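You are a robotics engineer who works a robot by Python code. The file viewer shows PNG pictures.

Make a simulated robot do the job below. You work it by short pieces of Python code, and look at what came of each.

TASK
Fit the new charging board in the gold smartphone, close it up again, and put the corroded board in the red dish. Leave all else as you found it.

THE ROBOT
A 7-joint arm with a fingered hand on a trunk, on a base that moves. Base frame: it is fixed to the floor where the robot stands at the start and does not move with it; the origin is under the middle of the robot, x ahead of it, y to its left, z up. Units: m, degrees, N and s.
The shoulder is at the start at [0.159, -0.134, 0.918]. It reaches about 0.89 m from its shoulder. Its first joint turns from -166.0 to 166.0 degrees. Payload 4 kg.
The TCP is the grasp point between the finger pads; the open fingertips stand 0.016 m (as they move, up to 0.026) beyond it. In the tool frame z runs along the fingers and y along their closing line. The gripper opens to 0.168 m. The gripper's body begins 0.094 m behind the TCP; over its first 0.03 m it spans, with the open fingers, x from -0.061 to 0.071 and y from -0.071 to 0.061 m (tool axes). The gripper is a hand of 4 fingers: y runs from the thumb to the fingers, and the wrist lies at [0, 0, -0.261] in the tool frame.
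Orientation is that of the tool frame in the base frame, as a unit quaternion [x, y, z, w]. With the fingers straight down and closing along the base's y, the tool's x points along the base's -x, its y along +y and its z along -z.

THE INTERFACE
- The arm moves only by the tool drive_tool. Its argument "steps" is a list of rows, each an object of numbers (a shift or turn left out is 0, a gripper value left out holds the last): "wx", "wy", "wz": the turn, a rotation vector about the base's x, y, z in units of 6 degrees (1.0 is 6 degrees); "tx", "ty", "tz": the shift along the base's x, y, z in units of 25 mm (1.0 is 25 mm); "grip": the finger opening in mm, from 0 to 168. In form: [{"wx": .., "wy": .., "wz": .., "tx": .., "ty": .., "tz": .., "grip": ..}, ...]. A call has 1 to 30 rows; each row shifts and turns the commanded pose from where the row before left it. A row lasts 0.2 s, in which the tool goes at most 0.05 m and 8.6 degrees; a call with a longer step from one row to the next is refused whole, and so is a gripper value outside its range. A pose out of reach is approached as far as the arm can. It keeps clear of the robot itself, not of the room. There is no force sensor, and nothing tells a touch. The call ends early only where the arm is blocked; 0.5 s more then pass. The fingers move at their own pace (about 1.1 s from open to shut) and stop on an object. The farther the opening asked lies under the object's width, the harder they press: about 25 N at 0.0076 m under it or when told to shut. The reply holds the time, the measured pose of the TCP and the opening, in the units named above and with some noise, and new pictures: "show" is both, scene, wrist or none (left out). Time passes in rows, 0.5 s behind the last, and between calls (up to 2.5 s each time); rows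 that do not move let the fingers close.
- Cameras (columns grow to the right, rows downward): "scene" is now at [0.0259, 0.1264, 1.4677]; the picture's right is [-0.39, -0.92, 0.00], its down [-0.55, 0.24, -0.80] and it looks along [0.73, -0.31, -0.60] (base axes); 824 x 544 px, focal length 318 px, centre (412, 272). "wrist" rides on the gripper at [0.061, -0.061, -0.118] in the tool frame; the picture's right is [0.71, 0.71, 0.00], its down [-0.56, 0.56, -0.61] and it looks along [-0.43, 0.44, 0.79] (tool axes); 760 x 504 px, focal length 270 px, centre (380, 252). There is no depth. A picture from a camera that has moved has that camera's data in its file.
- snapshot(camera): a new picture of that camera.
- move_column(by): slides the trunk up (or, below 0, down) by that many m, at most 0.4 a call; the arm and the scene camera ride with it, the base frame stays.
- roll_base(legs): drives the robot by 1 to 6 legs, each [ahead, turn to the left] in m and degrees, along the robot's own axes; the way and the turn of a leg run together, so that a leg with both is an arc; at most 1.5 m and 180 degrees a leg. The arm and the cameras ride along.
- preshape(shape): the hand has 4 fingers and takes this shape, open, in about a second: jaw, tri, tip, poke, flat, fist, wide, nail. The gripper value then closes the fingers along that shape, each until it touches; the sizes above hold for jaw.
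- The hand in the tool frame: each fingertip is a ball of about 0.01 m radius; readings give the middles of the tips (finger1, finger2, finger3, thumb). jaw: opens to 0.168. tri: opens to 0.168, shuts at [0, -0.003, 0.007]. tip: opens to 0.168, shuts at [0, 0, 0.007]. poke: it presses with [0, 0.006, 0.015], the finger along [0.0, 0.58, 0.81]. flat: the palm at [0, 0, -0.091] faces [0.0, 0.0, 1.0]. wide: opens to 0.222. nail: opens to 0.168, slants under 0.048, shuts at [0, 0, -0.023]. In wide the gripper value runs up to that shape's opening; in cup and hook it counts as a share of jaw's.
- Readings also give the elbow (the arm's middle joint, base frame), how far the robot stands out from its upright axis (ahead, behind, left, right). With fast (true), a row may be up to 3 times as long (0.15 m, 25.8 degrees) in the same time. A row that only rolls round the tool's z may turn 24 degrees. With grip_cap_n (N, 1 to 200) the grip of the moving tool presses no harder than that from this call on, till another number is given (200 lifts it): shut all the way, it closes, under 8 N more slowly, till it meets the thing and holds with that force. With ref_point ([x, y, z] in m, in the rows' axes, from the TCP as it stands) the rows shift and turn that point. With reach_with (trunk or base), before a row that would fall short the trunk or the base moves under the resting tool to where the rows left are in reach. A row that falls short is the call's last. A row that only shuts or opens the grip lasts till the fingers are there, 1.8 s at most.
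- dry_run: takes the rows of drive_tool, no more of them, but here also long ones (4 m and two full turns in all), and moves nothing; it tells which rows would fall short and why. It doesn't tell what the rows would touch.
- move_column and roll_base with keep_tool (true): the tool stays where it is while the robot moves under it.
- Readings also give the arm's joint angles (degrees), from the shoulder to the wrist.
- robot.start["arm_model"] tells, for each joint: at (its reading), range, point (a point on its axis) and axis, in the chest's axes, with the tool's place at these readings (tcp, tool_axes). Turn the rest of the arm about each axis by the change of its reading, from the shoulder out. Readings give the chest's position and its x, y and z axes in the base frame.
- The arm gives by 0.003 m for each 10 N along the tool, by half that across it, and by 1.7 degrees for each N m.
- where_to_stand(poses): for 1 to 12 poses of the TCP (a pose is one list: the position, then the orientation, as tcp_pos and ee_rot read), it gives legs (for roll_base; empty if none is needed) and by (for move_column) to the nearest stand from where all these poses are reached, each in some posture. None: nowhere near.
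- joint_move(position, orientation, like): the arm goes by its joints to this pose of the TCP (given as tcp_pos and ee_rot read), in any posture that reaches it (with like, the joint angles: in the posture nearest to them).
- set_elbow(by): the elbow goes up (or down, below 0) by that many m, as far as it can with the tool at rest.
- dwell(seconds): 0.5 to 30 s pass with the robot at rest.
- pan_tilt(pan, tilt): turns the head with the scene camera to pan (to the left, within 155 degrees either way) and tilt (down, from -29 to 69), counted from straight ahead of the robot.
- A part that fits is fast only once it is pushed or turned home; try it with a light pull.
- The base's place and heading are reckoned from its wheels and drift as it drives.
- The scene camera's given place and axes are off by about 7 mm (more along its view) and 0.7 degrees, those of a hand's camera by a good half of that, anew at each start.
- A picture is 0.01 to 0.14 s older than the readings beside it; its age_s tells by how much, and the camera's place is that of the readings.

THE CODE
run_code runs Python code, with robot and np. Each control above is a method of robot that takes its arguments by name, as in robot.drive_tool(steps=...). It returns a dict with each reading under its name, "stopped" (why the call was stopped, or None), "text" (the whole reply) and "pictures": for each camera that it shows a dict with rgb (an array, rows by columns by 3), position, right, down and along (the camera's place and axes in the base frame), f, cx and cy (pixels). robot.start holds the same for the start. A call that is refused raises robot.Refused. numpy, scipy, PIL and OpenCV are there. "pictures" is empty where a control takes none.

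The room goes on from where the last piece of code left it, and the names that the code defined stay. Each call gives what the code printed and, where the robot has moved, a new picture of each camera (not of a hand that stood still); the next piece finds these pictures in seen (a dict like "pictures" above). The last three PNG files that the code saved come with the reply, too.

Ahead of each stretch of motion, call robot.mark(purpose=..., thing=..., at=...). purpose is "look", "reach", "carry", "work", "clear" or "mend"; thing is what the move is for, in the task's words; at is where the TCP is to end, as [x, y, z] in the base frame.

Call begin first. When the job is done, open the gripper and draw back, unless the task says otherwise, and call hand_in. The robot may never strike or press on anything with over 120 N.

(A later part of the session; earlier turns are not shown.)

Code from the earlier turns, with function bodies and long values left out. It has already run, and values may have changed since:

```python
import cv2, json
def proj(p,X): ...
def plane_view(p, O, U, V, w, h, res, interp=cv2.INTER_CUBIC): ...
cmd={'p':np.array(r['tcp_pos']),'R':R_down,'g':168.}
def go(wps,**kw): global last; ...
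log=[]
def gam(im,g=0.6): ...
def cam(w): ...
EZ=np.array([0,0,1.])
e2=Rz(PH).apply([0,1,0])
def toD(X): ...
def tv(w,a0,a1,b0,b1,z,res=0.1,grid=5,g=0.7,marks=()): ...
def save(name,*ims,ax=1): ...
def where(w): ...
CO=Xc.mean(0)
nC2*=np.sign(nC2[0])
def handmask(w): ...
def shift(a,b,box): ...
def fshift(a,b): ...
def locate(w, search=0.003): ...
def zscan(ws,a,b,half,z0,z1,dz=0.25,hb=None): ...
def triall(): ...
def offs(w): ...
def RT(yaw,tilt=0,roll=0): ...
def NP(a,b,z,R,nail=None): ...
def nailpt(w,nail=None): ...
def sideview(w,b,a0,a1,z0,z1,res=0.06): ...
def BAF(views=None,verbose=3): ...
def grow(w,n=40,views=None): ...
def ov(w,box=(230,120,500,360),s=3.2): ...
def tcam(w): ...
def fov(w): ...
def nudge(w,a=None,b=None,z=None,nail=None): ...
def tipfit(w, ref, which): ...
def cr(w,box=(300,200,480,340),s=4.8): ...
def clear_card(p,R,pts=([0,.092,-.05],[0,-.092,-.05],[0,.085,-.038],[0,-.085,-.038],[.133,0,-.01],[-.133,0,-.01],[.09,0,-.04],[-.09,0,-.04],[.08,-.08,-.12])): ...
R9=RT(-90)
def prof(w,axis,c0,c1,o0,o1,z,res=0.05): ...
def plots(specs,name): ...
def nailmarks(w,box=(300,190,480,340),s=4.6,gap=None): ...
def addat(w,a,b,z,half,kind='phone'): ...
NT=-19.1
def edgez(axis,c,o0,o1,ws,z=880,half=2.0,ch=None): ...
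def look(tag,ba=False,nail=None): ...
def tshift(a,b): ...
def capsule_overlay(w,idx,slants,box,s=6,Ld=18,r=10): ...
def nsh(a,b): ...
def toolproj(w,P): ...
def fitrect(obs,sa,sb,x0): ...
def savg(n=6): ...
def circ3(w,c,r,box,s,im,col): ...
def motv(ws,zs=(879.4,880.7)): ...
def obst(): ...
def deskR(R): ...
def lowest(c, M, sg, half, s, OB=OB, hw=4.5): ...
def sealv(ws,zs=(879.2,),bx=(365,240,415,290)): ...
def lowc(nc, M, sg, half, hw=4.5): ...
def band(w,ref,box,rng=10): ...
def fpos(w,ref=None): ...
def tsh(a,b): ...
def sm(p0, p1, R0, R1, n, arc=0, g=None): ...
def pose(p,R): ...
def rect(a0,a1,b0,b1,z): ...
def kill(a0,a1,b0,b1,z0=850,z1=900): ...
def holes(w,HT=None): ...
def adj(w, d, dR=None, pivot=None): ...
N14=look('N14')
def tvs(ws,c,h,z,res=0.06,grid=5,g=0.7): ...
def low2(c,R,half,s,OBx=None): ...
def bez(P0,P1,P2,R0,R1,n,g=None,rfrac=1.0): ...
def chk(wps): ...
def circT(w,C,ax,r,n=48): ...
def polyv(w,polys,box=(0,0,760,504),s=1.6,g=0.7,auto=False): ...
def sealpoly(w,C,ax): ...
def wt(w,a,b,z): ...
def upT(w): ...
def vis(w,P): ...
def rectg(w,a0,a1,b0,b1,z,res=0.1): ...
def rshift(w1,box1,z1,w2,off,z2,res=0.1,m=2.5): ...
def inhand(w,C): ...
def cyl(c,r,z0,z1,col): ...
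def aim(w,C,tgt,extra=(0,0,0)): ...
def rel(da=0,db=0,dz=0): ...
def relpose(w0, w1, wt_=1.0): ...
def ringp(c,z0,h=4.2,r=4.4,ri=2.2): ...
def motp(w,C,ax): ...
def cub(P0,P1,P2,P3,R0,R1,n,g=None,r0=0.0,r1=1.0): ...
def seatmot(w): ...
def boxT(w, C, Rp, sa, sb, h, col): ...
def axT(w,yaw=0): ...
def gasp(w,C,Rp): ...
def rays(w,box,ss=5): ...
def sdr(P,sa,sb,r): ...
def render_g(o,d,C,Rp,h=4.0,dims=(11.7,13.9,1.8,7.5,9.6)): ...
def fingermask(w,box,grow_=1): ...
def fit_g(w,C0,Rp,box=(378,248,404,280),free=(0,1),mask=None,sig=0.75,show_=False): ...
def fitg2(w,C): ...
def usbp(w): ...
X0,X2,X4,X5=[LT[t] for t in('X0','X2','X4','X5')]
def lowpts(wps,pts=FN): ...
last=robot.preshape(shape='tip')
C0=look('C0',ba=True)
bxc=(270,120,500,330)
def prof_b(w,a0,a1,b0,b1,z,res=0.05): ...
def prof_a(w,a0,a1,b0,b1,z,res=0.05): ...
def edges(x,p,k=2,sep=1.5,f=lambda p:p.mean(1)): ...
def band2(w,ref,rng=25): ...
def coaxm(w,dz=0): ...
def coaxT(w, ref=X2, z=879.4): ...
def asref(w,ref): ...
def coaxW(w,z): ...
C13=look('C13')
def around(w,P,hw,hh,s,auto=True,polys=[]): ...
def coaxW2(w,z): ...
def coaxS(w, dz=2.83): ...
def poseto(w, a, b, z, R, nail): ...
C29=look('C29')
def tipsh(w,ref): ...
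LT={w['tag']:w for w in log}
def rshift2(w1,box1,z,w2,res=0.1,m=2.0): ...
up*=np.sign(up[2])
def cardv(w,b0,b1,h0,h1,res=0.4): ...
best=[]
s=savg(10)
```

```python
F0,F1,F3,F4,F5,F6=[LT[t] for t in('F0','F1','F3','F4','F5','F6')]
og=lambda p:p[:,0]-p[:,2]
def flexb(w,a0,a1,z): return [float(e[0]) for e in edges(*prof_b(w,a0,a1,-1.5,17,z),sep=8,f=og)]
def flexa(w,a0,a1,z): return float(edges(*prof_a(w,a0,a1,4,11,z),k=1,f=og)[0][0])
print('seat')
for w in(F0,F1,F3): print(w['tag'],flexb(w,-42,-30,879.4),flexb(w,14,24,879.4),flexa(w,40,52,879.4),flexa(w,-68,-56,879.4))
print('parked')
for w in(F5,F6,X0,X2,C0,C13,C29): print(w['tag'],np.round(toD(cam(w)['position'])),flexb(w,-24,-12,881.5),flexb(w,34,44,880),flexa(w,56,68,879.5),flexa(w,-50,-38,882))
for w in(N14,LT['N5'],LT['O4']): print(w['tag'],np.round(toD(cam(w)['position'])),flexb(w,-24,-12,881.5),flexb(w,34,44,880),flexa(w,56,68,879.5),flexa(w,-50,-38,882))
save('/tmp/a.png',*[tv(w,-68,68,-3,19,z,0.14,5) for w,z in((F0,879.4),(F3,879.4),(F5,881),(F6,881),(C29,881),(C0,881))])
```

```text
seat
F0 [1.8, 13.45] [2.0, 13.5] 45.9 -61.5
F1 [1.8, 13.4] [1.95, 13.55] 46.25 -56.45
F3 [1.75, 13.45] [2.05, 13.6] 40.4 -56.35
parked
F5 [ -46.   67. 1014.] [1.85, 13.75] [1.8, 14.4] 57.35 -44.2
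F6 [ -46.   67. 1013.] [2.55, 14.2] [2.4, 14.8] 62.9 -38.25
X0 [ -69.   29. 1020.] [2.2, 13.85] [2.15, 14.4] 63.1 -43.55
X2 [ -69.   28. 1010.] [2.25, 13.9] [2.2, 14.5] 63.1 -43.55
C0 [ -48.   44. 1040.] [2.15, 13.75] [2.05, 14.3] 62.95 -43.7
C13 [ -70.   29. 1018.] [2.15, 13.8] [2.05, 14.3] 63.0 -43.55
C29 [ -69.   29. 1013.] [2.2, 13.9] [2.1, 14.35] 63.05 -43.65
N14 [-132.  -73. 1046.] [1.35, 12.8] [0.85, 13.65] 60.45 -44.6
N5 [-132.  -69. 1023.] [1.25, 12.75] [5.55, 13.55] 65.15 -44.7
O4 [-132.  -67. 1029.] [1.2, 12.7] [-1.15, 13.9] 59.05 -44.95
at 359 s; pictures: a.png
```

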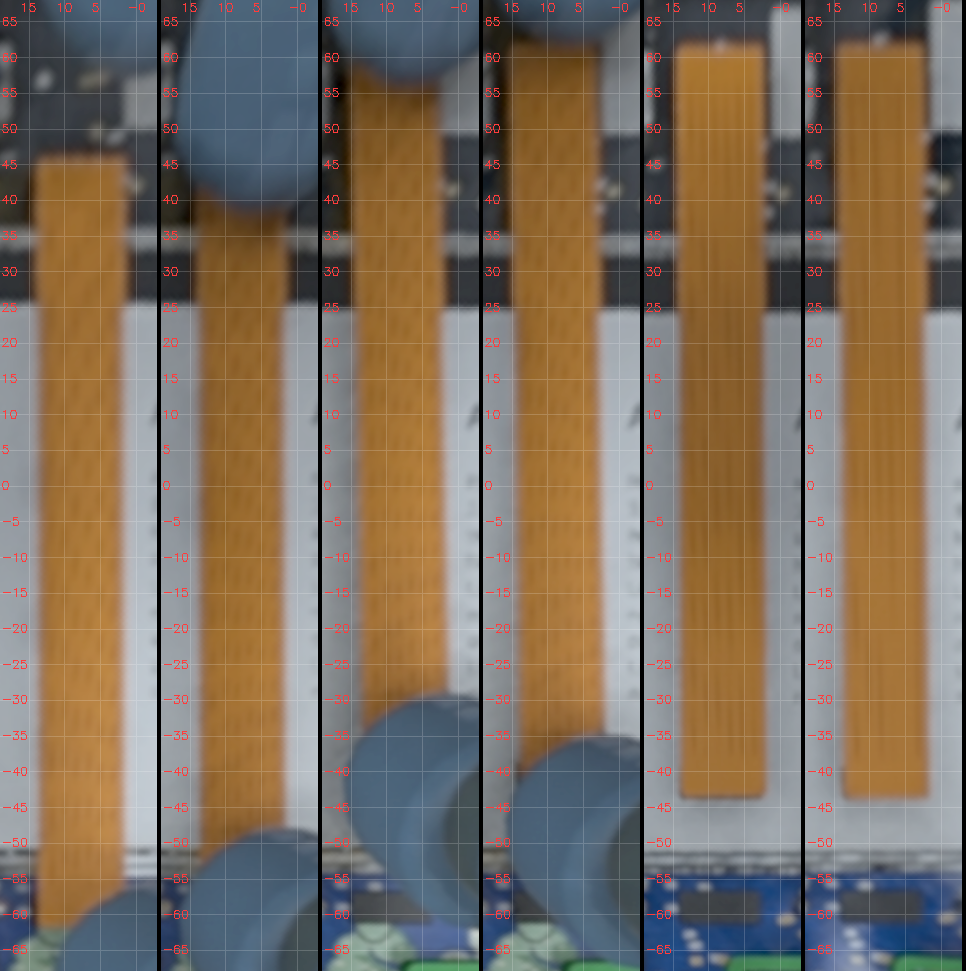

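```python
RF1=RT(-90,0,1.1)
robot.mark(purpose='reach',thing='orange flex cable',at=[float(x) for x in NP(10.3,7.9,877.1,RF1,NT)])
p0=cmd['p'].copy(); pt=NP(10.3,7.9,882.5,RF1,NT)-np.array([2.4,1.2,-0.6])/1e3
wps=cub(p0,p0+EZ*0.016,pt+EZ*0.012,pt,cmd['R'],RF1,8); wps[1]['g']=96
go(wps,grip_cap_n=200)
Fx0=look('Fx0'); print(flexb(Fx0,-24,-12,880),flexb(Fx0,34,44,879),flexa(Fx0,56,68,878.6),last['fingertips'])
save('/tmp/a.png',tv(Fx0,-68,50,-41,-25,879.4,0.11,5),tv(X0,-68,50,-41,-25,879.4,0.11,5),tv(Fx0,-84,-48,-42,42,877,0.1,5))
```

```text
t 360.9 stopped None tcp [0.5767, -0.0098, 0.8994] err mm [ 2.7  1.2 -2.8] rot err [-0.02  0.04  0.15] open 0.095 tips [-0.0005, 0.0572, 0.0067] [0.0, -0.0566, 0.0064] q [82.7, -100.0, 57.9, 28.0, 0.1, 95.2, 2.3]
Fx0 n 32 38 sd [0.06 0.06 0.14] nail [ 10.87   8.09 881.42] p-cmd [ 2.93  1.54 -1.68] R-cmd [-0.01  0.09  0.3 ]
[1.65, 13.5] [1.75, 14.15] 63.3 [[0.124, -0.0004, -0.0119], [-0.0005, 0.0572, 0.0067], [-0.1242, 0.0005, -0.013], [0.0, -0.0566, 0.0064]]
at 361 s; pictures: scene, wrist, a.png
```

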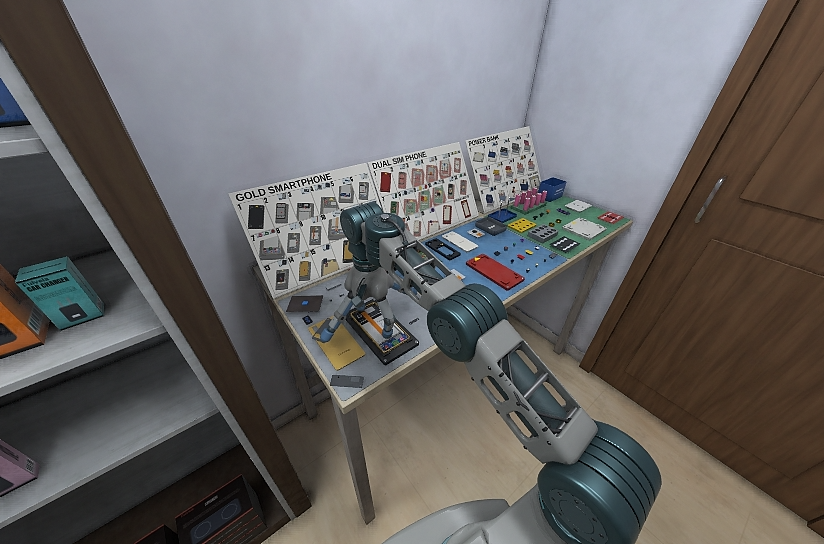

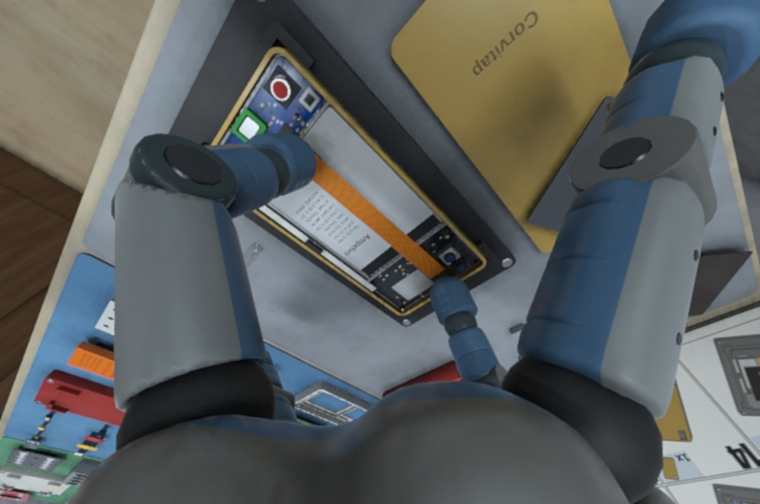

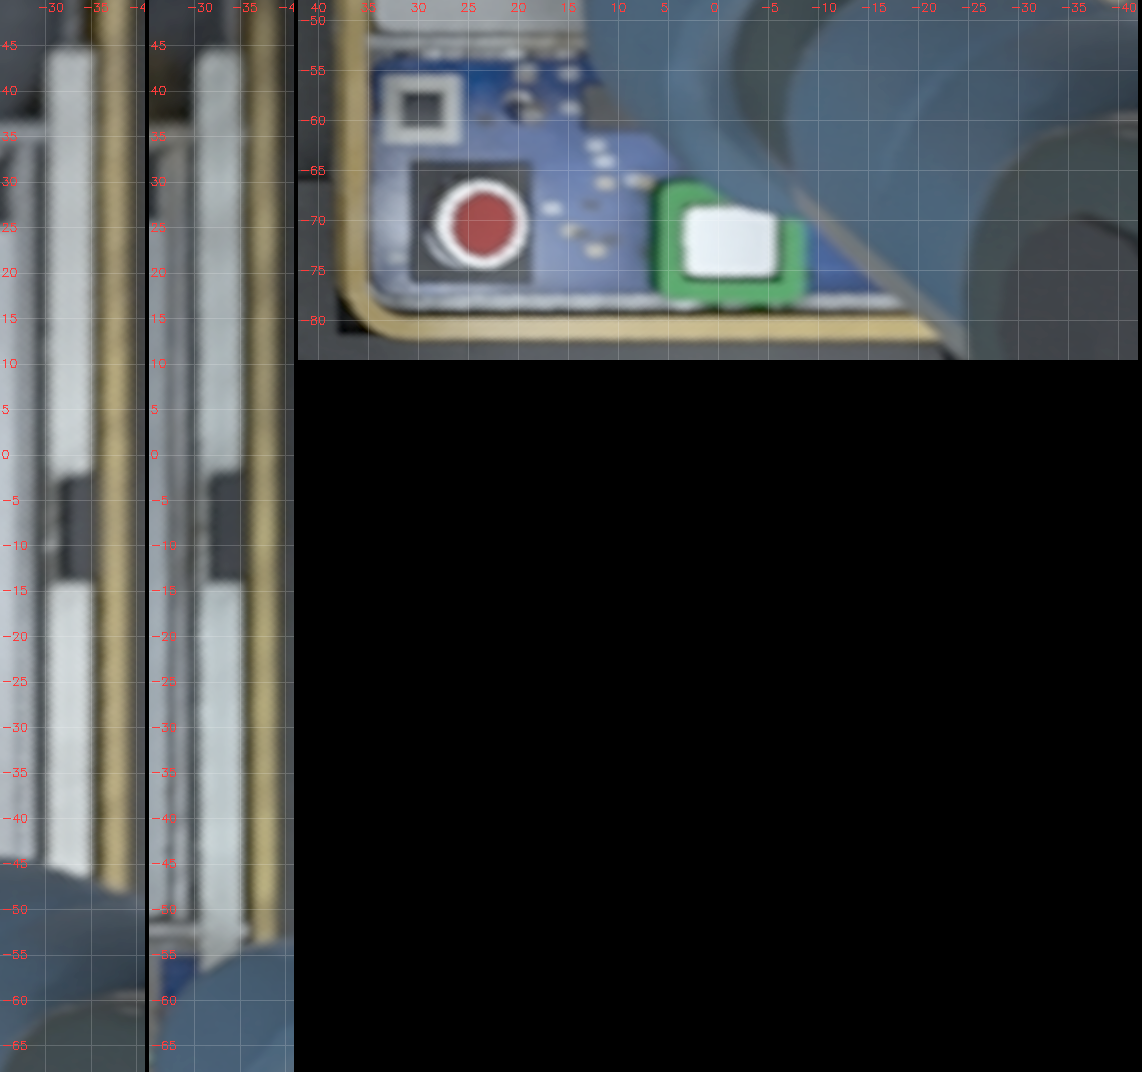

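```python
go([dict(p=nudge(Fx0,10.3,7.8,876.6,NT),n=2),dict(n=1)])
Fx1=look('Fx1')
if abs(nailpt(Fx1,NT)[2]-877.1)<0.8:
    go([dict(g=88,n=1),dict(g=79.5,n=1),dict(n=3)])
    Fx2=look('Fx2'); print(flexb(Fx2,-24,-12,880),flexb(Fx2,34,44,879),last['fingertips'])
    for w in(F3,F4,F5,Fx2): v=asref(w,F3); print(w['tag'],flexb(v,-42,-30,879.4),flexb(v,14,24,879.4),tipsh(w,F3))
    save('/tmp/a.png',*[polyv(w,[],bxc,3) for w in(Fx2,F5)])
```

```text
t 361.7 stopped None tcp [0.5756, -0.0099, 0.8958] err mm [ 2.1  1.5 -1.6] rot err [-0.02  0.04  0.15] open 0.095 tips [-0.0005, 0.0572, 0.0067] [0.0, -0.0566, 0.0064] q [83.5, -100.8, 58.2, 28.3, 0.1, 94.6, 2.3]
Fx1 n 28 34 sd [0.06 0.06 0.13] nail [  9.71   7.86 877.25] p-cmd [ 2.31  1.46 -1.03] R-cmd [-0.06 -0.01  0.1 ]
t 363.4 stopped None tcp [0.5755, -0.0099, 0.8962] err mm [ 2.   1.5 -1.2] rot err [-0.02  0.04  0.15] open 0.0826 tips [0.0002, 0.0508, 0.007] [-0.0011, -0.05, 0.0064] q [83.4, -100.7, 58.1, 28.3, 0.1, 94.7, 2.3]
Fx2 n 37 41 sd [0.06 0.06 0.12] nail [  9.6    7.96 877.52] p-cmd [ 2.18  1.53 -0.76] R-cmd [-0.08  0.    0.1 ]
[1.7, 13.6] [1.95, 14.25] [[0.1029, 0.0001, 0.0025], [0.0002, 0.0508, 0.007], [-0.1034, 0.0004, 0.0025], [-0.0011, -0.05, 0.0064]]
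F3 [1.75, 13.45] [2.05, 13.6] [ 0. -0.  1.  0. -0.  1.]
F4 [1.65, 13.6] [1.6, 14.0] [ 0.08 -0.05  0.98  0.29 -0.11  0.76]
F5 [1.7, 13.55] [1.55, 14.05] [0.05 0.01 0.98 0.25 0.03 0.74]
Fx2 [1.4, 13.25] [1.6, 13.9] [ 0.64 -0.27  0.93  0.72 -0.05  0.74]
at 363 s; pictures: scene, wrist, a.png
```

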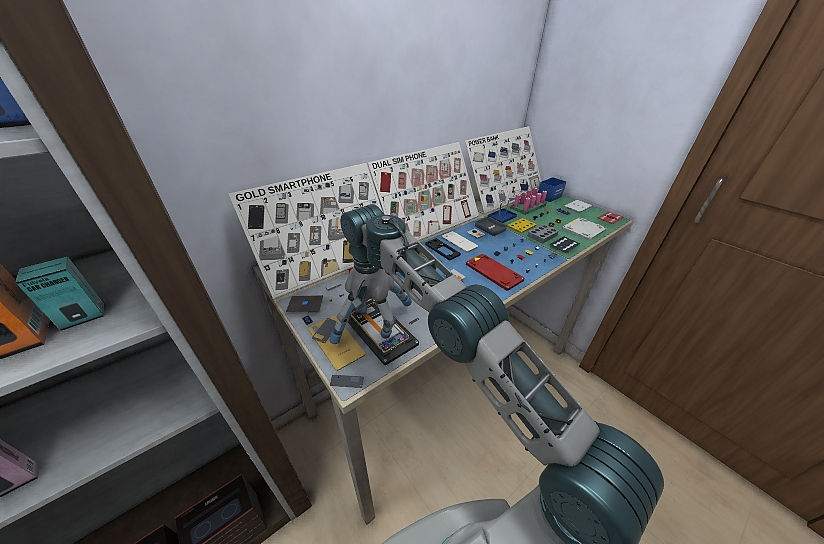

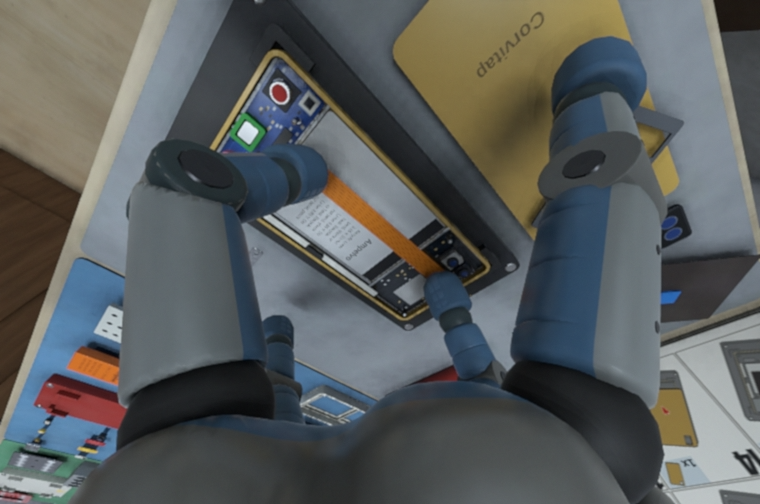

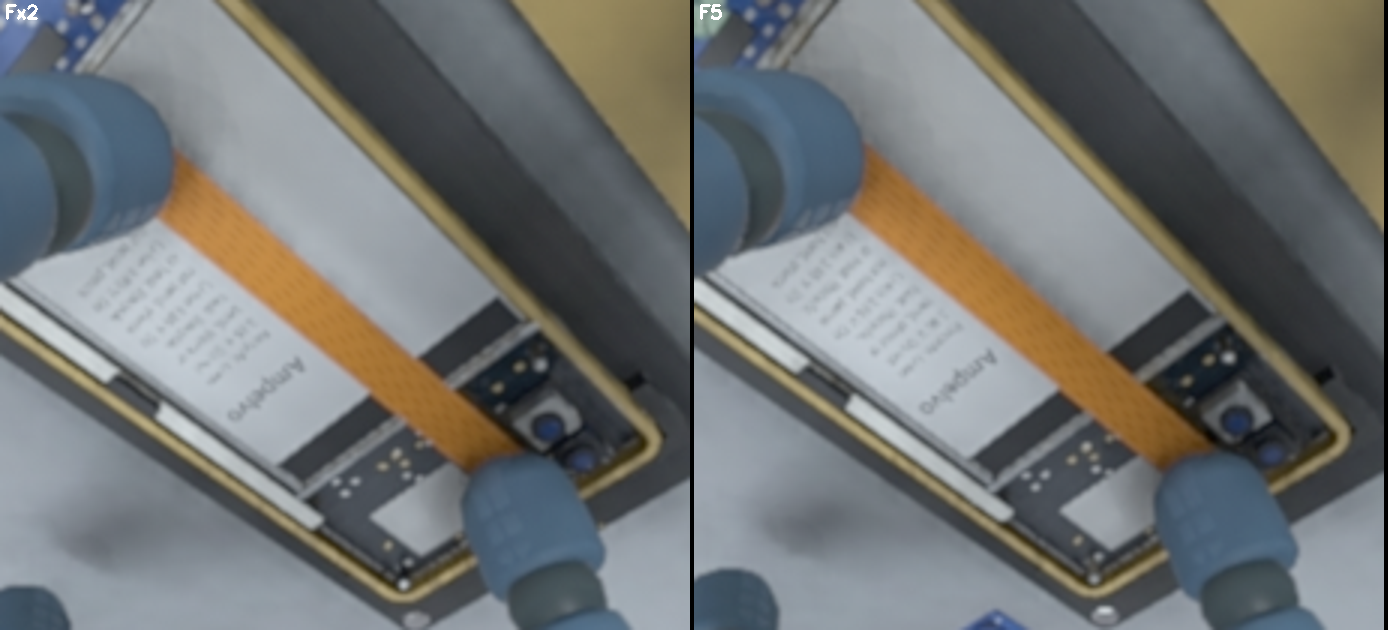

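```python
import inspect
LT={w['tag']:w for w in log}
for t in ['F1','F2','F3','F4','F5','Fx0','Fx1','Fx2']:
    w=LT[t]; print(t,np.round(nailpt(w,NT),2),{k:w[k] for k in w if k in('g','op','open','grip')}, np.round((w['p']-w['cp'])*1e3,2))
print(LT['F3'].keys())
```

```text
F1 [ -7.69   7.63 877.55] {} [ 1.62  1.15 -0.03]
F2 [ -7.22   7.47 877.06] {} [ 2.    1.04 -0.52]
F3 [ -7.36   7.44 876.92] {} [ 1.88  0.99 -0.67]
F4 [ -7.05   7.76 888.19] {} [ 2.09  1.37 -0.4 ]
F5 [ 10.86   7.93 878.9 ] {} [ 2.15  1.93 -0.11]
Fx0 [ 10.87   8.09 881.42] {} [ 2.93  1.54 -1.68]
Fx1 [  9.71   7.86 877.25] {} [ 2.31  1.46 -1.03]
Fx2 [  9.6    7.96 877.52] {} [ 2.18  1.53 -0.76]
dict_keys(['position', 'right', 'down', 'along', 'f', 'cx', 'cy', 'age_s', 'rgb', 'tcp', 'quat', 'cp', 'cR', 'tag', 'tips', 'q', 'opening', 'R2', 'p2', 'R1', 'p1', 'R', 'p', 'gray', 'obs', 'sd', 'nl', 'shape'])
at 363 s; pictures: none, as the robot has not moved
```

```python
F3=LT['F3']; Fx2=LT['Fx2']
tg=poseto(Fx2,-7.8,7.55,881.5,R9,NT)
robot.mark(purpose='carry',thing='orange flex cable',at=np.round(NP(-7.8,7.55,877,R9,NT),4).tolist())
p0=cmd['p'].copy()
wps=[dict(p=rel(0,0,3),n=1)]+cub(rel(0,0,3),rel(0,0,8),tg['p']+EZ*0.004,tg['p'],cmd['R'],tg['R'],5)
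go(wps)
Fx3=look('Fx3')
print(flexb(asref(Fx3,F3),-42,-30,879.4),flexb(asref(Fx3,F3),14,24,879.4),tipsh(Fx3,F3))
print('ref',flexb(F3,-42,-30,879.4),flexb(F3,14,24,879.4))
save('a.png',polyv(Fx3,[],(200,120,560,400),2.6),polyv(F3,[],(200,120,560,400),2.6))
```

```text
t 365.1 stopped None tcp [0.5583, -0.0152, 0.9] err mm [ 1.9  1.2 -1.4] rot err [-0.12  0.32  0.25] open 0.0827 tips [0.0002, 0.0508, 0.007] [-0.0011, -0.05, 0.0064] q [90.8, -107.6, 58.0, 28.2, 0.6, 94.2, 1.2]
Fx3 n 43 51 sd [0.05 0.06 0.15] nail [ -8.12   6.83 880.94] p-cmd [ 2.15  0.78 -1.32] R-cmd [-0.15  0.27  0.26]
[1.4, 13.4] [1.8, 13.75] [ 0.73 -0.22  0.96  0.54  0.72  0.68]
ref [1.75, 13.45] [2.05, 13.6]
at 365 s; pictures: scene, wrist, a.png
```

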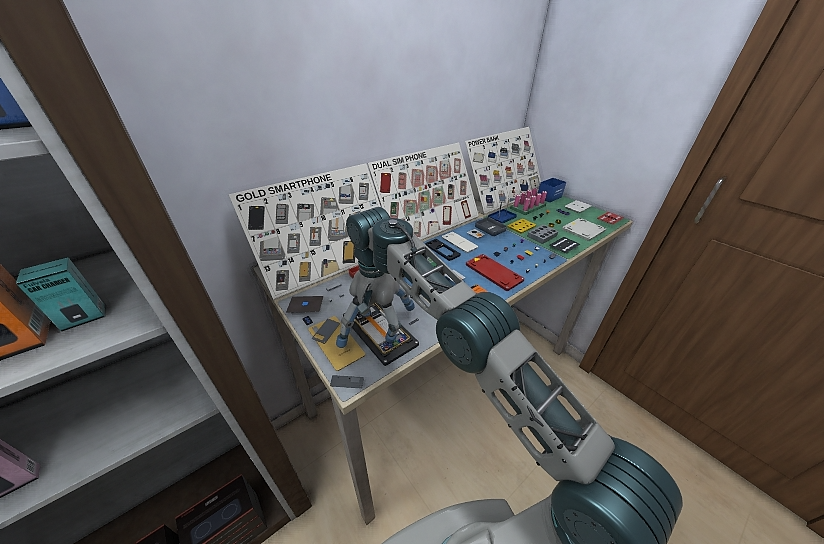

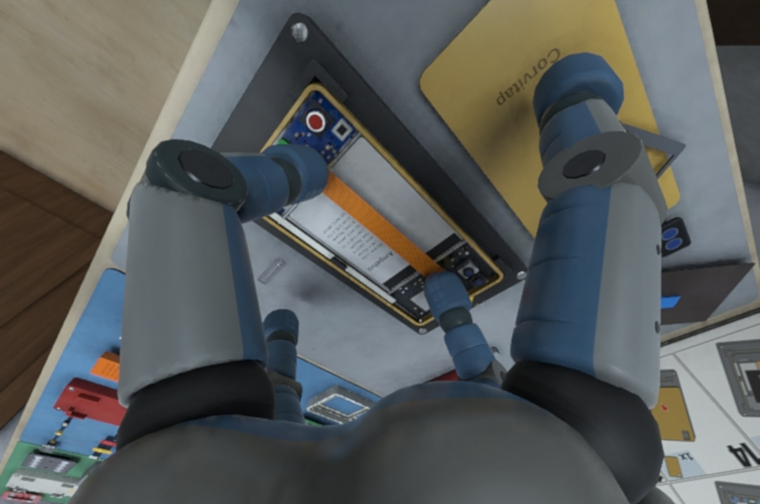

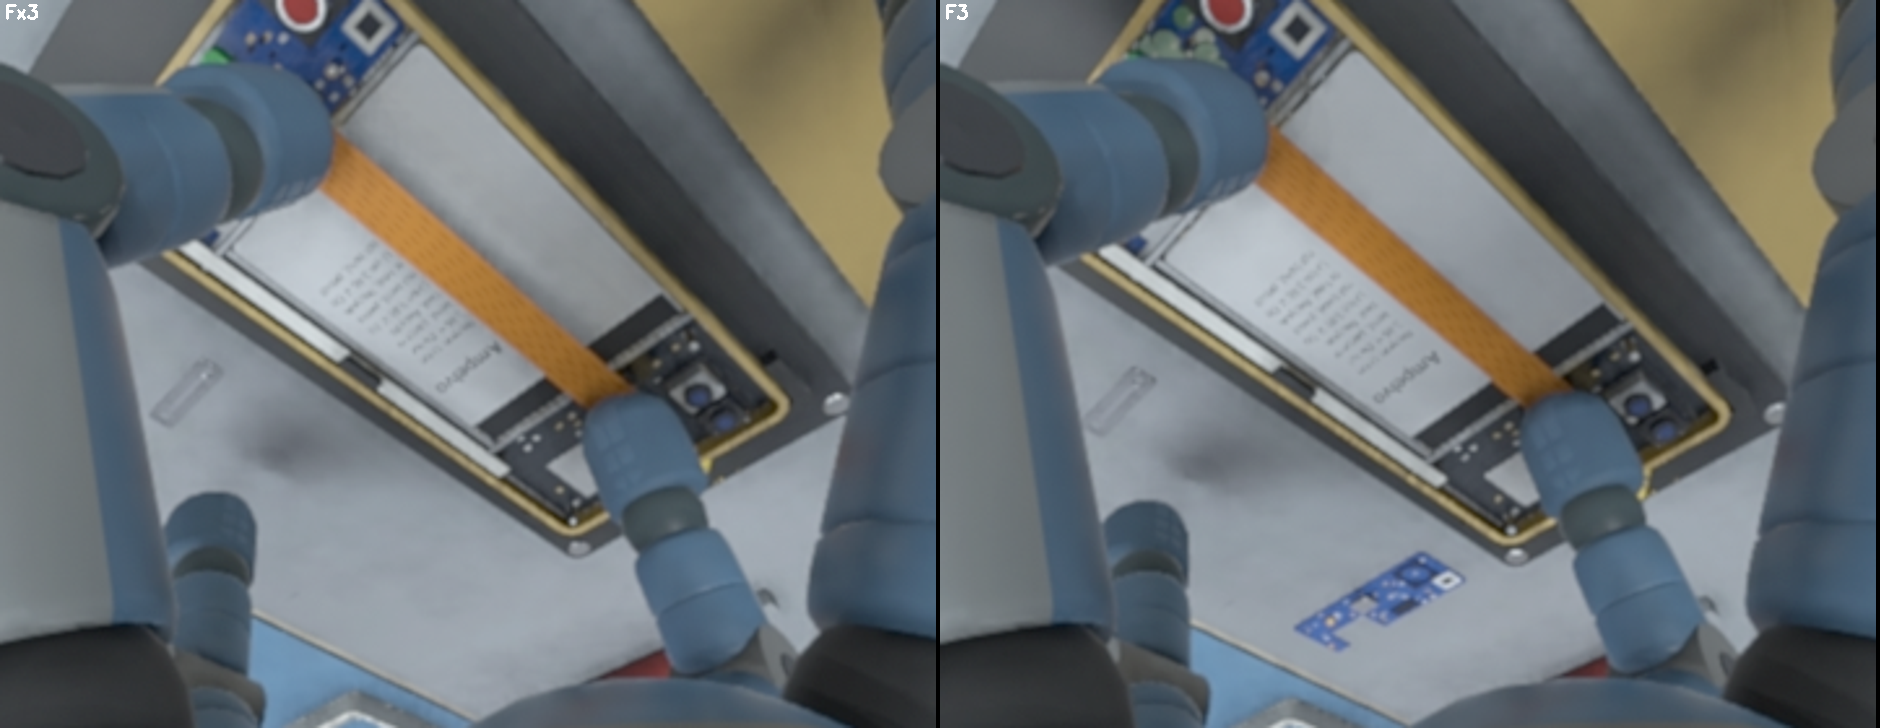

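```python
print(np.round((F3['R']*Fx3['R'].inv()).as_rotvec(degrees=True),2))
go([dict(p=nudge(Fx3,-7.8,7.5,879.0,NT),n=2)])
Fx4=look('Fx4')
print(np.round((F3['R']*Fx4['R'].inv()).as_rotvec(degrees=True),2))
print(flexb(asref(Fx4,F3),-42,-30,879.4),flexb(asref(Fx4,F3),14,24,879.4),tipsh(Fx4,F3))
```

```text
[ 0.01 -0.33  0.02]
t 365.6 stopped None tcp [0.5586, -0.0149, 0.8977] err mm [ 2.1  0.8 -1.7] rot err [-0.12  0.32  0.25] open 0.0827 tips [0.0002, 0.0508, 0.007] [-0.0011, -0.05, 0.0064] q [90.8, -107.7, 58.2, 28.3, 0.8, 93.9, 1.2]
Fx4 n 39 44 sd [0.06 0.05 0.14] nail [ -7.71   7.48 879.14] p-cmd [ 2.26  0.78 -1.18] R-cmd [-0.15  0.32  0.25]
[ 0.01 -0.37  0.04]
[1.4, 13.35] [1.85, 13.7] [ 0.69 -0.2   0.97  0.26  0.39  0.83]
at 366 s; pictures: scene, wrist
```

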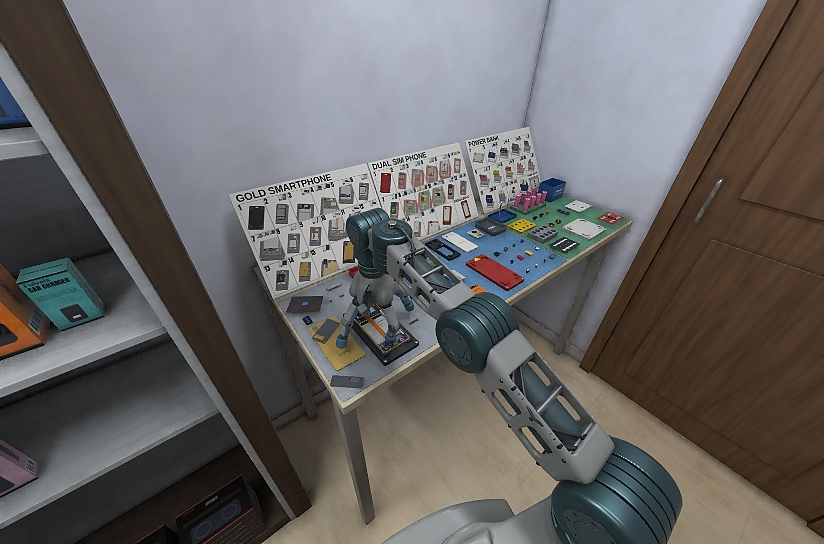

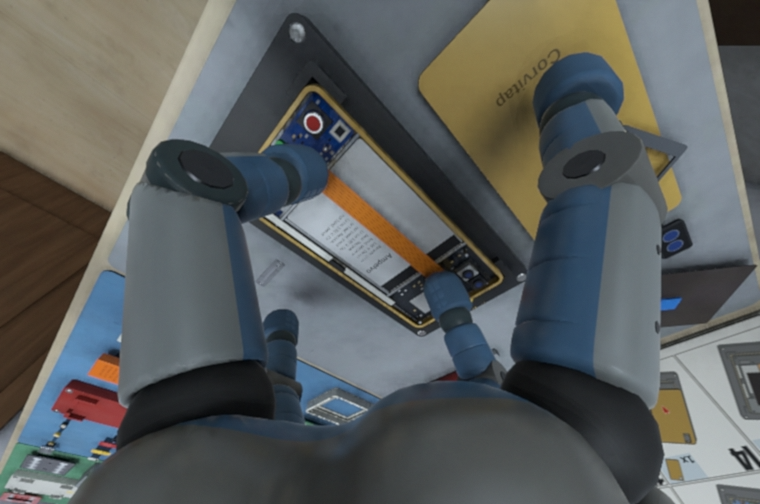

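```python
w=adj(Fx4,(0,0.05,-2.9),dR=[0,-0.25,0],pivot=[0,0,0.0191]); w['n']=2
go([w])
Fx5=look('Fx5')
print(np.round((F3['R']*Fx5['R'].inv()).as_rotvec(degrees=True),2))
print(flexb(asref(Fx5,F3),-42,-30,879.4),flexb(asref(Fx5,F3),14,24,879.4),tipsh(Fx5,F3))
print('abs',flexb(Fx5,-42,-30,879.4),flexb(Fx5,14,24,879.4))
```

```text
t 366.2 stopped None tcp [0.5589, -0.0151, 0.8962] err mm [ 2.4  0.5 -0.3] rot err [ 0.12 -0.05  0.25] open 0.0829 tips [0.0003, 0.0502, 0.0052] [-0.0011, -0.05, 0.0064] q [92.1, -109.0, 58.4, 28.2, 2.0, 93.1, -0.1]
Fx5 n 47 53 sd [0.05 0.05 0.12] nail [ -7.51   7.71 877.89] p-cmd [2.26 0.94 0.47] R-cmd [ 0.08 -0.11  0.24]
[-0.22  0.31  0.04]
[1.45, 13.25] [1.95, 13.6] [ 0.67 -0.17  0.97  0.2   0.38  0.83]
abs [1.35, 13.2] [1.65, 13.35]
at 366 s; pictures: scene, wrist
```

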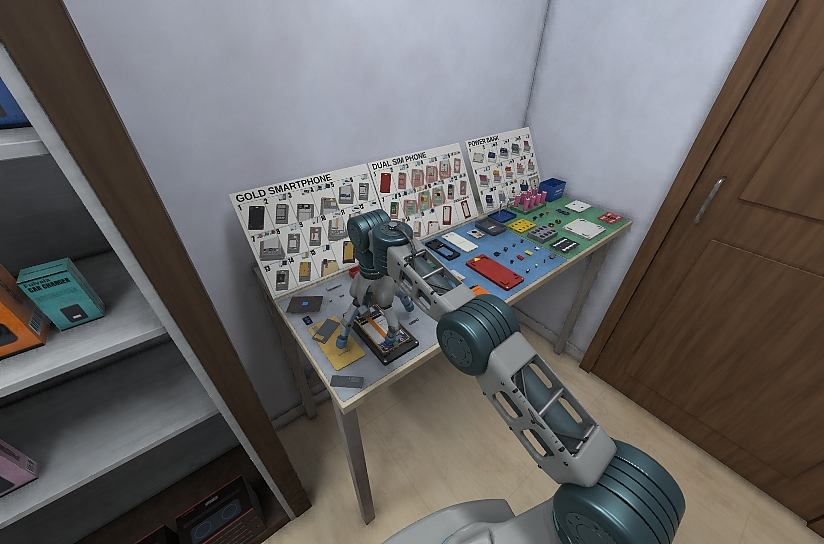

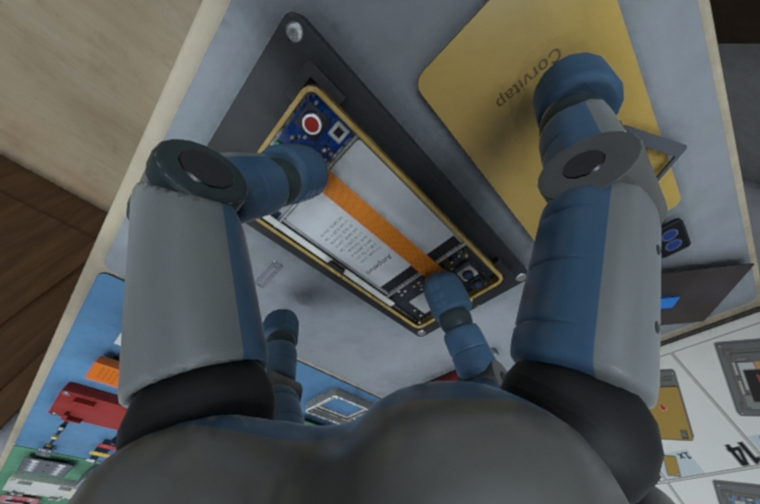

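```python
ims=[tv(LT[t],32,58,-6,20,z,0.06,2) for t,z in(('bay0',879.4),('bay1',879.4),('F0',879.4),('G12',879.4))]
save('a.png',*ims)
ims=[tv(LT[t],32,58,-6,20,z,0.06,2) for t,z in(('F6',876.5),('X0',876.5),('C29',876.5),('Fx0',876.5))]
save('b.png',*ims)
save('c.png',cr(Fx4,(400,240,500,350),6),cr(Fx5,(400,240,500,350),6),cr(F3,(400,240,500,350),6))
for t in ['F1','F2','F3','F4','Fx1','Fx2','Fx3','Fx4','Fx5']:
    w=[v for v in log if v['tag']==t][-1]; print(t,w['tips'],w['opening'],w['q'])
```

```text
F1 [[ 0.1245  0.0002 -0.0128]
 [ 0.0001  0.0582  0.0072]
 [-0.1243  0.0007 -0.0132]
 [ 0.0008 -0.0582  0.0079]] 0.0977 [86.4, -100.4, 52.9, 37.1, -22.2, 90.3, 21.2]
F2 [[ 0.1081 -0.0006 -0.0002]
 [-0.0002  0.0499  0.0068]
 [-0.1079  0.0003 -0.0013]
 [-0.0003 -0.0504  0.0065]] 0.0825 [86.8, -100.7, 53.1, 36.8, -22.3, 90.1, 21.3]
F3 [[ 0.0996 -0.0004  0.0052]
 [-0.0002  0.0499  0.0068]
 [-0.1002  0.0004  0.0046]
 [-0.0003 -0.0504  0.0065]] 0.0825 [86.8, -100.7, 53.1, 36.9, -22.3, 90.1, 21.3]
F4 [[ 0.0972 -0.0006  0.0051]
 [-0.0002  0.0499  0.0068]
 [-0.0984 -0.0004  0.0052]
 [-0.0003 -0.0504  0.0065]] 0.083 [84.5, -98.7, 50.2, 39.7, -21.7, 90.1, 20.9]
Fx1 [[ 0.124  -0.0004 -0.0119]
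 [-0.0005  0.0572  0.0067]
 [-0.1242  0.0005 -0.013 ]
 [ 0.     -0.0566  0.0064]] 0.095 [83.5, -100.8, 58.2, 28.3, 0.1, 94.6, 2.3]
Fx2 [[ 0.1029  0.0001  0.0025]
 [ 0.0002  0.0508  0.007 ]
 [-0.1034  0.0004  0.0025]
 [-0.0011 -0.05    0.0064]] 0.0826 [83.4, -100.7, 58.1, 28.3, 0.1, 94.7, 2.3]
Fx3 [[ 0.0968 -0.0002  0.0053]
 [ 0.0002  0.0508  0.007 ]
 [-0.0964  0.0003  0.0054]
 [-0.0011 -0.05    0.0064]] 0.0827 [90.8, -107.6, 58.0, 28.2, 0.6, 94.2, 1.2]
Fx4 [[ 0.0968 -0.0002  0.0053]
 [ 0.0002  0.0508  0.007 ]
 [-0.0964  0.0003  0.0054]
 [-0.0011 -0.05    0.0064]] 0.0827 [90.8, -107.7, 58.2, 28.3, 0.8, 93.9, 1.2]
Fx5 [[ 0.0968 -0.0002  0.0053]
 [ 0.0003  0.0502  0.0052]
 [-0.0964  0.0003  0.0054]
 [-0.0011 -0.05    0.0064]] 0.0829 [92.1, -109.0, 58.4, 28.2, 2.0, 93.1, -0.1]
at 366 s; pictures: b.png, t.png, c.png
```

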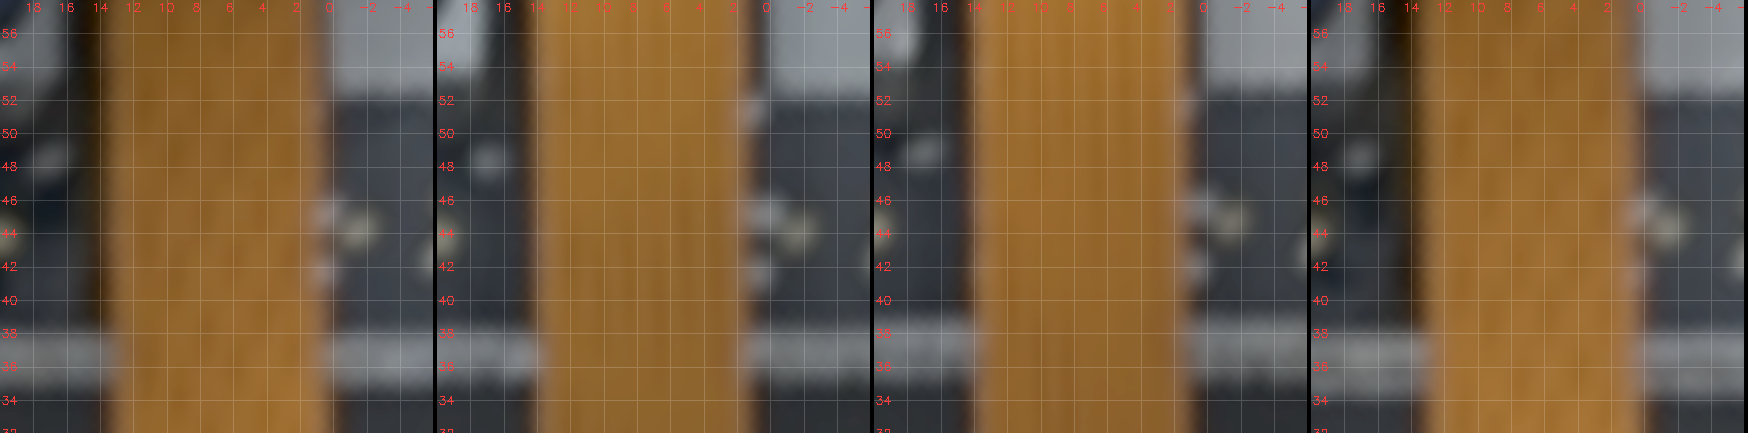

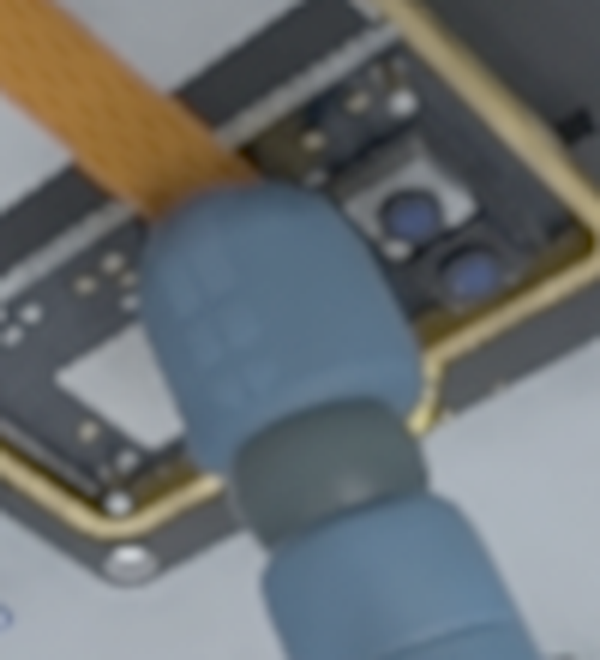

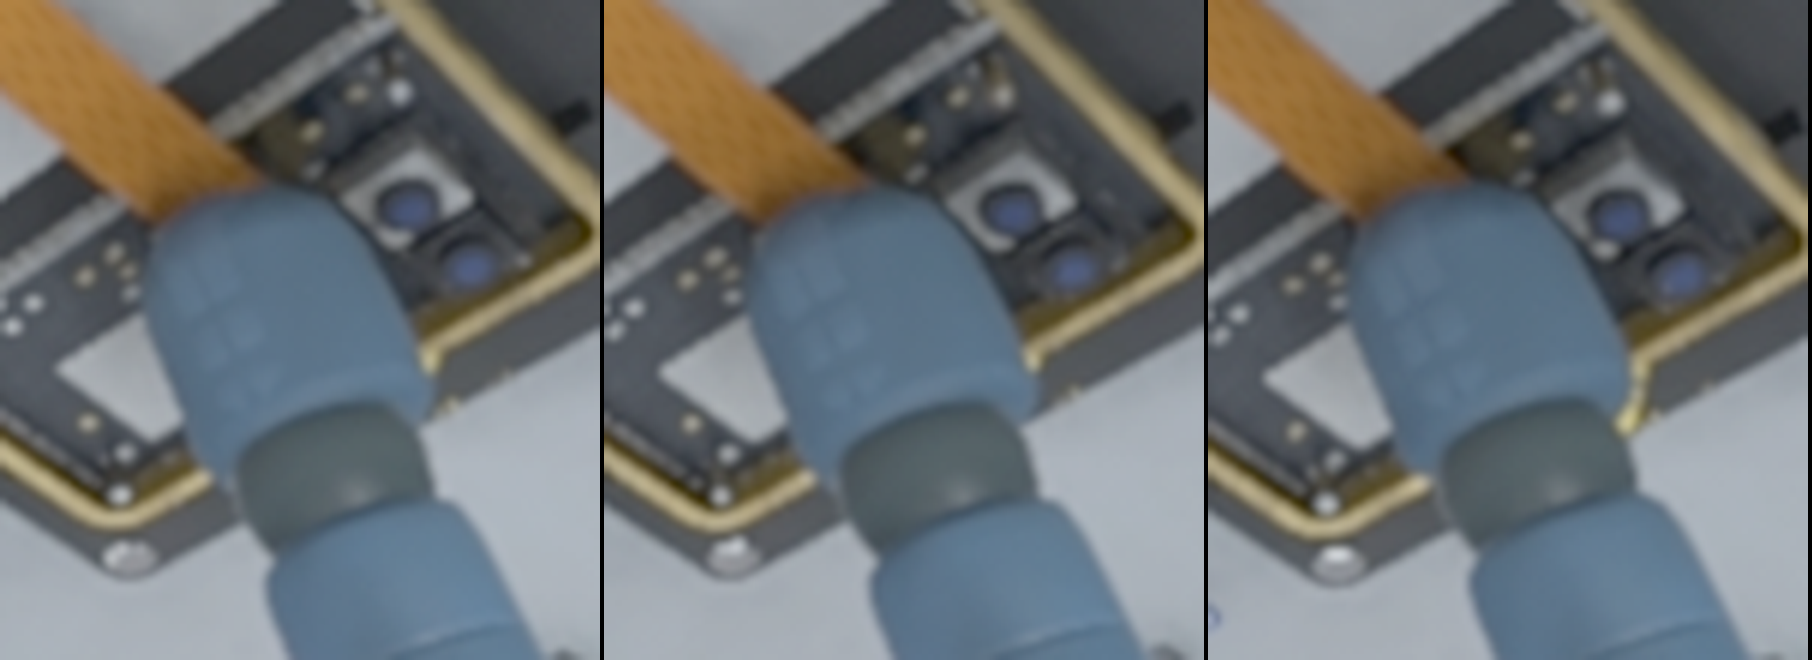

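```python
robot.mark(purpose='work',thing='orange flex cable',at=np.round(NP(-7.5,7.55,876.5,R9,NT),4).tolist())
go([dict(p=rel(0,-0.1,-3.0),n=3)])
Fx6=look('Fx6')
print(np.round((F3['R']*Fx6['R'].inv()).as_rotvec(degrees=True),2))
print(flexb(asref(Fx6,F3),-42,-30,879.4),flexb(asref(Fx6,F3),14,24,879.4),tipsh(Fx6,F3))
print('abs',flexb(Fx6,-42,-30,879.4),flexb(Fx6,14,24,879.4))
```

```text
t 367.1 stopped None tcp [0.5582, -0.0147, 0.8955] err mm [1.7 1.  2. ] rot err [ 0.21 -0.12  0.25] open 0.0829 tips [0.0003, 0.0502, 0.0052] [0.0001, -0.0508, 0.0058] q [92.3, -109.2, 58.6, 28.2, 2.5, 92.9, -0.5]
Fx6 n 46 51 sd [0.06 0.06 0.12] nail [ -7.81   7.75 876.8 ] p-cmd [1.92 0.98 2.38] R-cmd [ 0.1  -0.13  0.26]
[-0.25  0.32  0.03]
[1.35, 13.05] [1.85, 13.4] [ 0.25 -0.22  0.97  0.06 -0.2   0.97]
abs [1.8, 13.45] [2.1, 13.6]
at 367 s; pictures: scene, wrist
```

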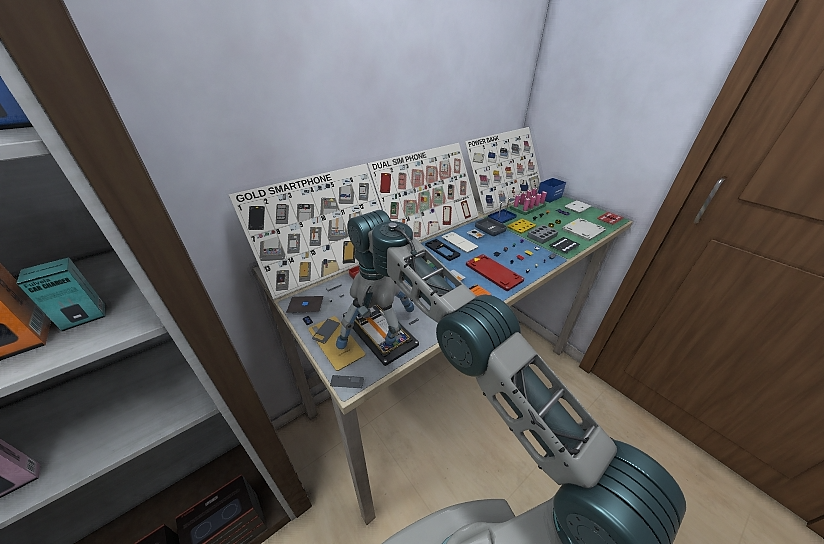

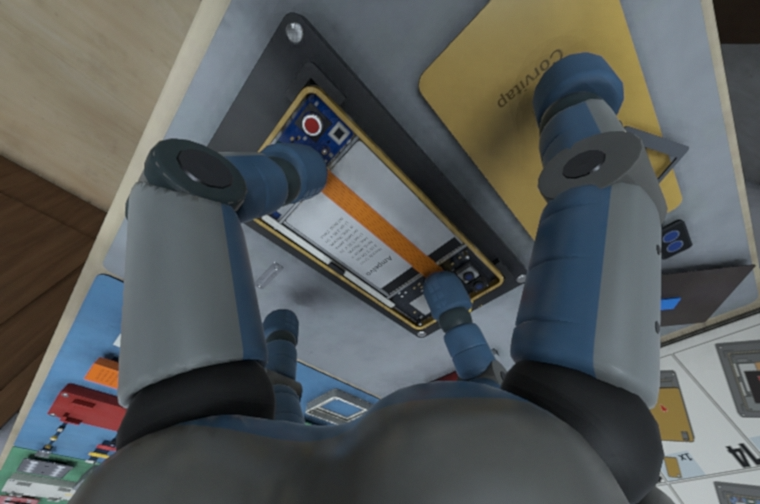

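```python
go([dict(p=rel(0,0,-2.0),n=2)])
Fx7=look('Fx7')
print(tipsh(Fx7,F3),'abs',flexb(Fx7,-42,-30,879.4),flexb(Fx7,14,24,879.4))
go([dict(p=rel(0,0,5.2),n=3)])
Fx8=look('Fx8')
print(tipsh(Fx8,F3),'abs',flexb(Fx8,-42,-30,879.4),flexb(Fx8,14,24,879.4))
```

```text
t 367.8 stopped None tcp [0.5587, -0.0143, 0.894] err mm [2.2 1.4 2.5] rot err [ 0.14 -0.21  0.16] open 0.0827 tips [0.0003, 0.0502, 0.0052] [0.0, -0.0501, 0.0064] q [92.6, -109.5, 58.7, 28.2, 2.6, 92.8, -0.6]
Fx7 n 45 49 sd [0.05 0.06 0.12] nail [ -7.68   7.71 876.01] p-cmd [2.05 0.98 3.59] R-cmd [ 0.11 -0.16  0.24]
[ 0.34 -0.25  0.97  0.12 -0.39  0.99] abs [1.85, 13.5] [2.1, 13.6]
t 368.6 stopped None tcp [0.559, -0.0143, 0.8942] err mm [ 2.5  1.4 -2.5] rot err [-0.06  0.09  0.41] open 0.0828 tips [0.0003, 0.0502, 0.0052] [0.0, -0.0501, 0.0064] q [92.1, -109.0, 58.4, 28.5, 2.1, 92.9, -0.3]
Fx8 n 43 44 sd [0.06 0.06 0.12] nail [ -7.8    7.62 876.06] p-cmd [ 1.99  0.87 -1.57] R-cmd [ 0.07 -0.07  0.28]
[ 0.45 -0.27  0.98  0.19 -0.39  0.99] abs [1.75, 13.4] [2.1, 13.6]
at 369 s; pictures: scene, wrist
```

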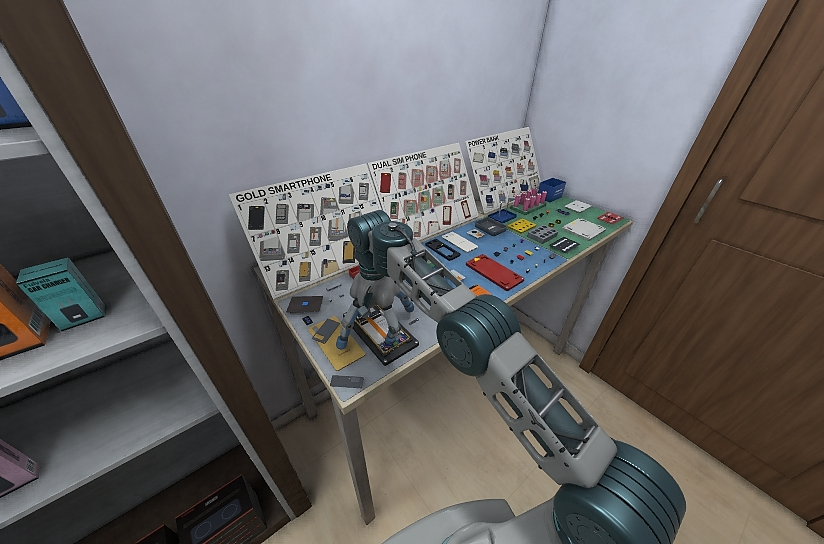

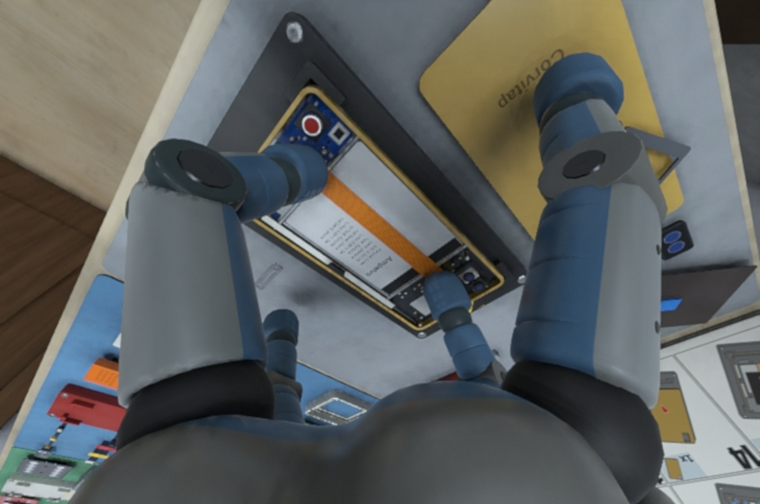

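```python
go([dict(p=rel(0,0,1.5),n=1)])
Fx9=look('Fx9')
print(tipsh(Fx9,F3),'abs',flexb(Fx9,-42,-30,879.4),flexb(Fx9,14,24,879.4))
```

```text
t 368.8 stopped None tcp [0.559, -0.0143, 0.8943] err mm [ 2.5  1.4 -3.9] rot err [-0.06  0.09  0.41] open 0.0828 tips [0.0003, 0.0502, 0.0052] [0.0, -0.0501, 0.0064] q [92.2, -109.1, 58.4, 28.5, 2.2, 92.9, -0.3]
Fx9 n 43 46 sd [0.06 0.06 0.12] nail [ -7.59   7.57 876.03] p-cmd [ 2.22  0.89 -3.09] R-cmd [ 0.05 -0.02  0.29]
[ 0.35 -0.26  0.97  0.02 -0.5   0.99] abs [1.75, 13.35] [2.1, 13.55]
at 369 s; pictures: scene, wrist
```

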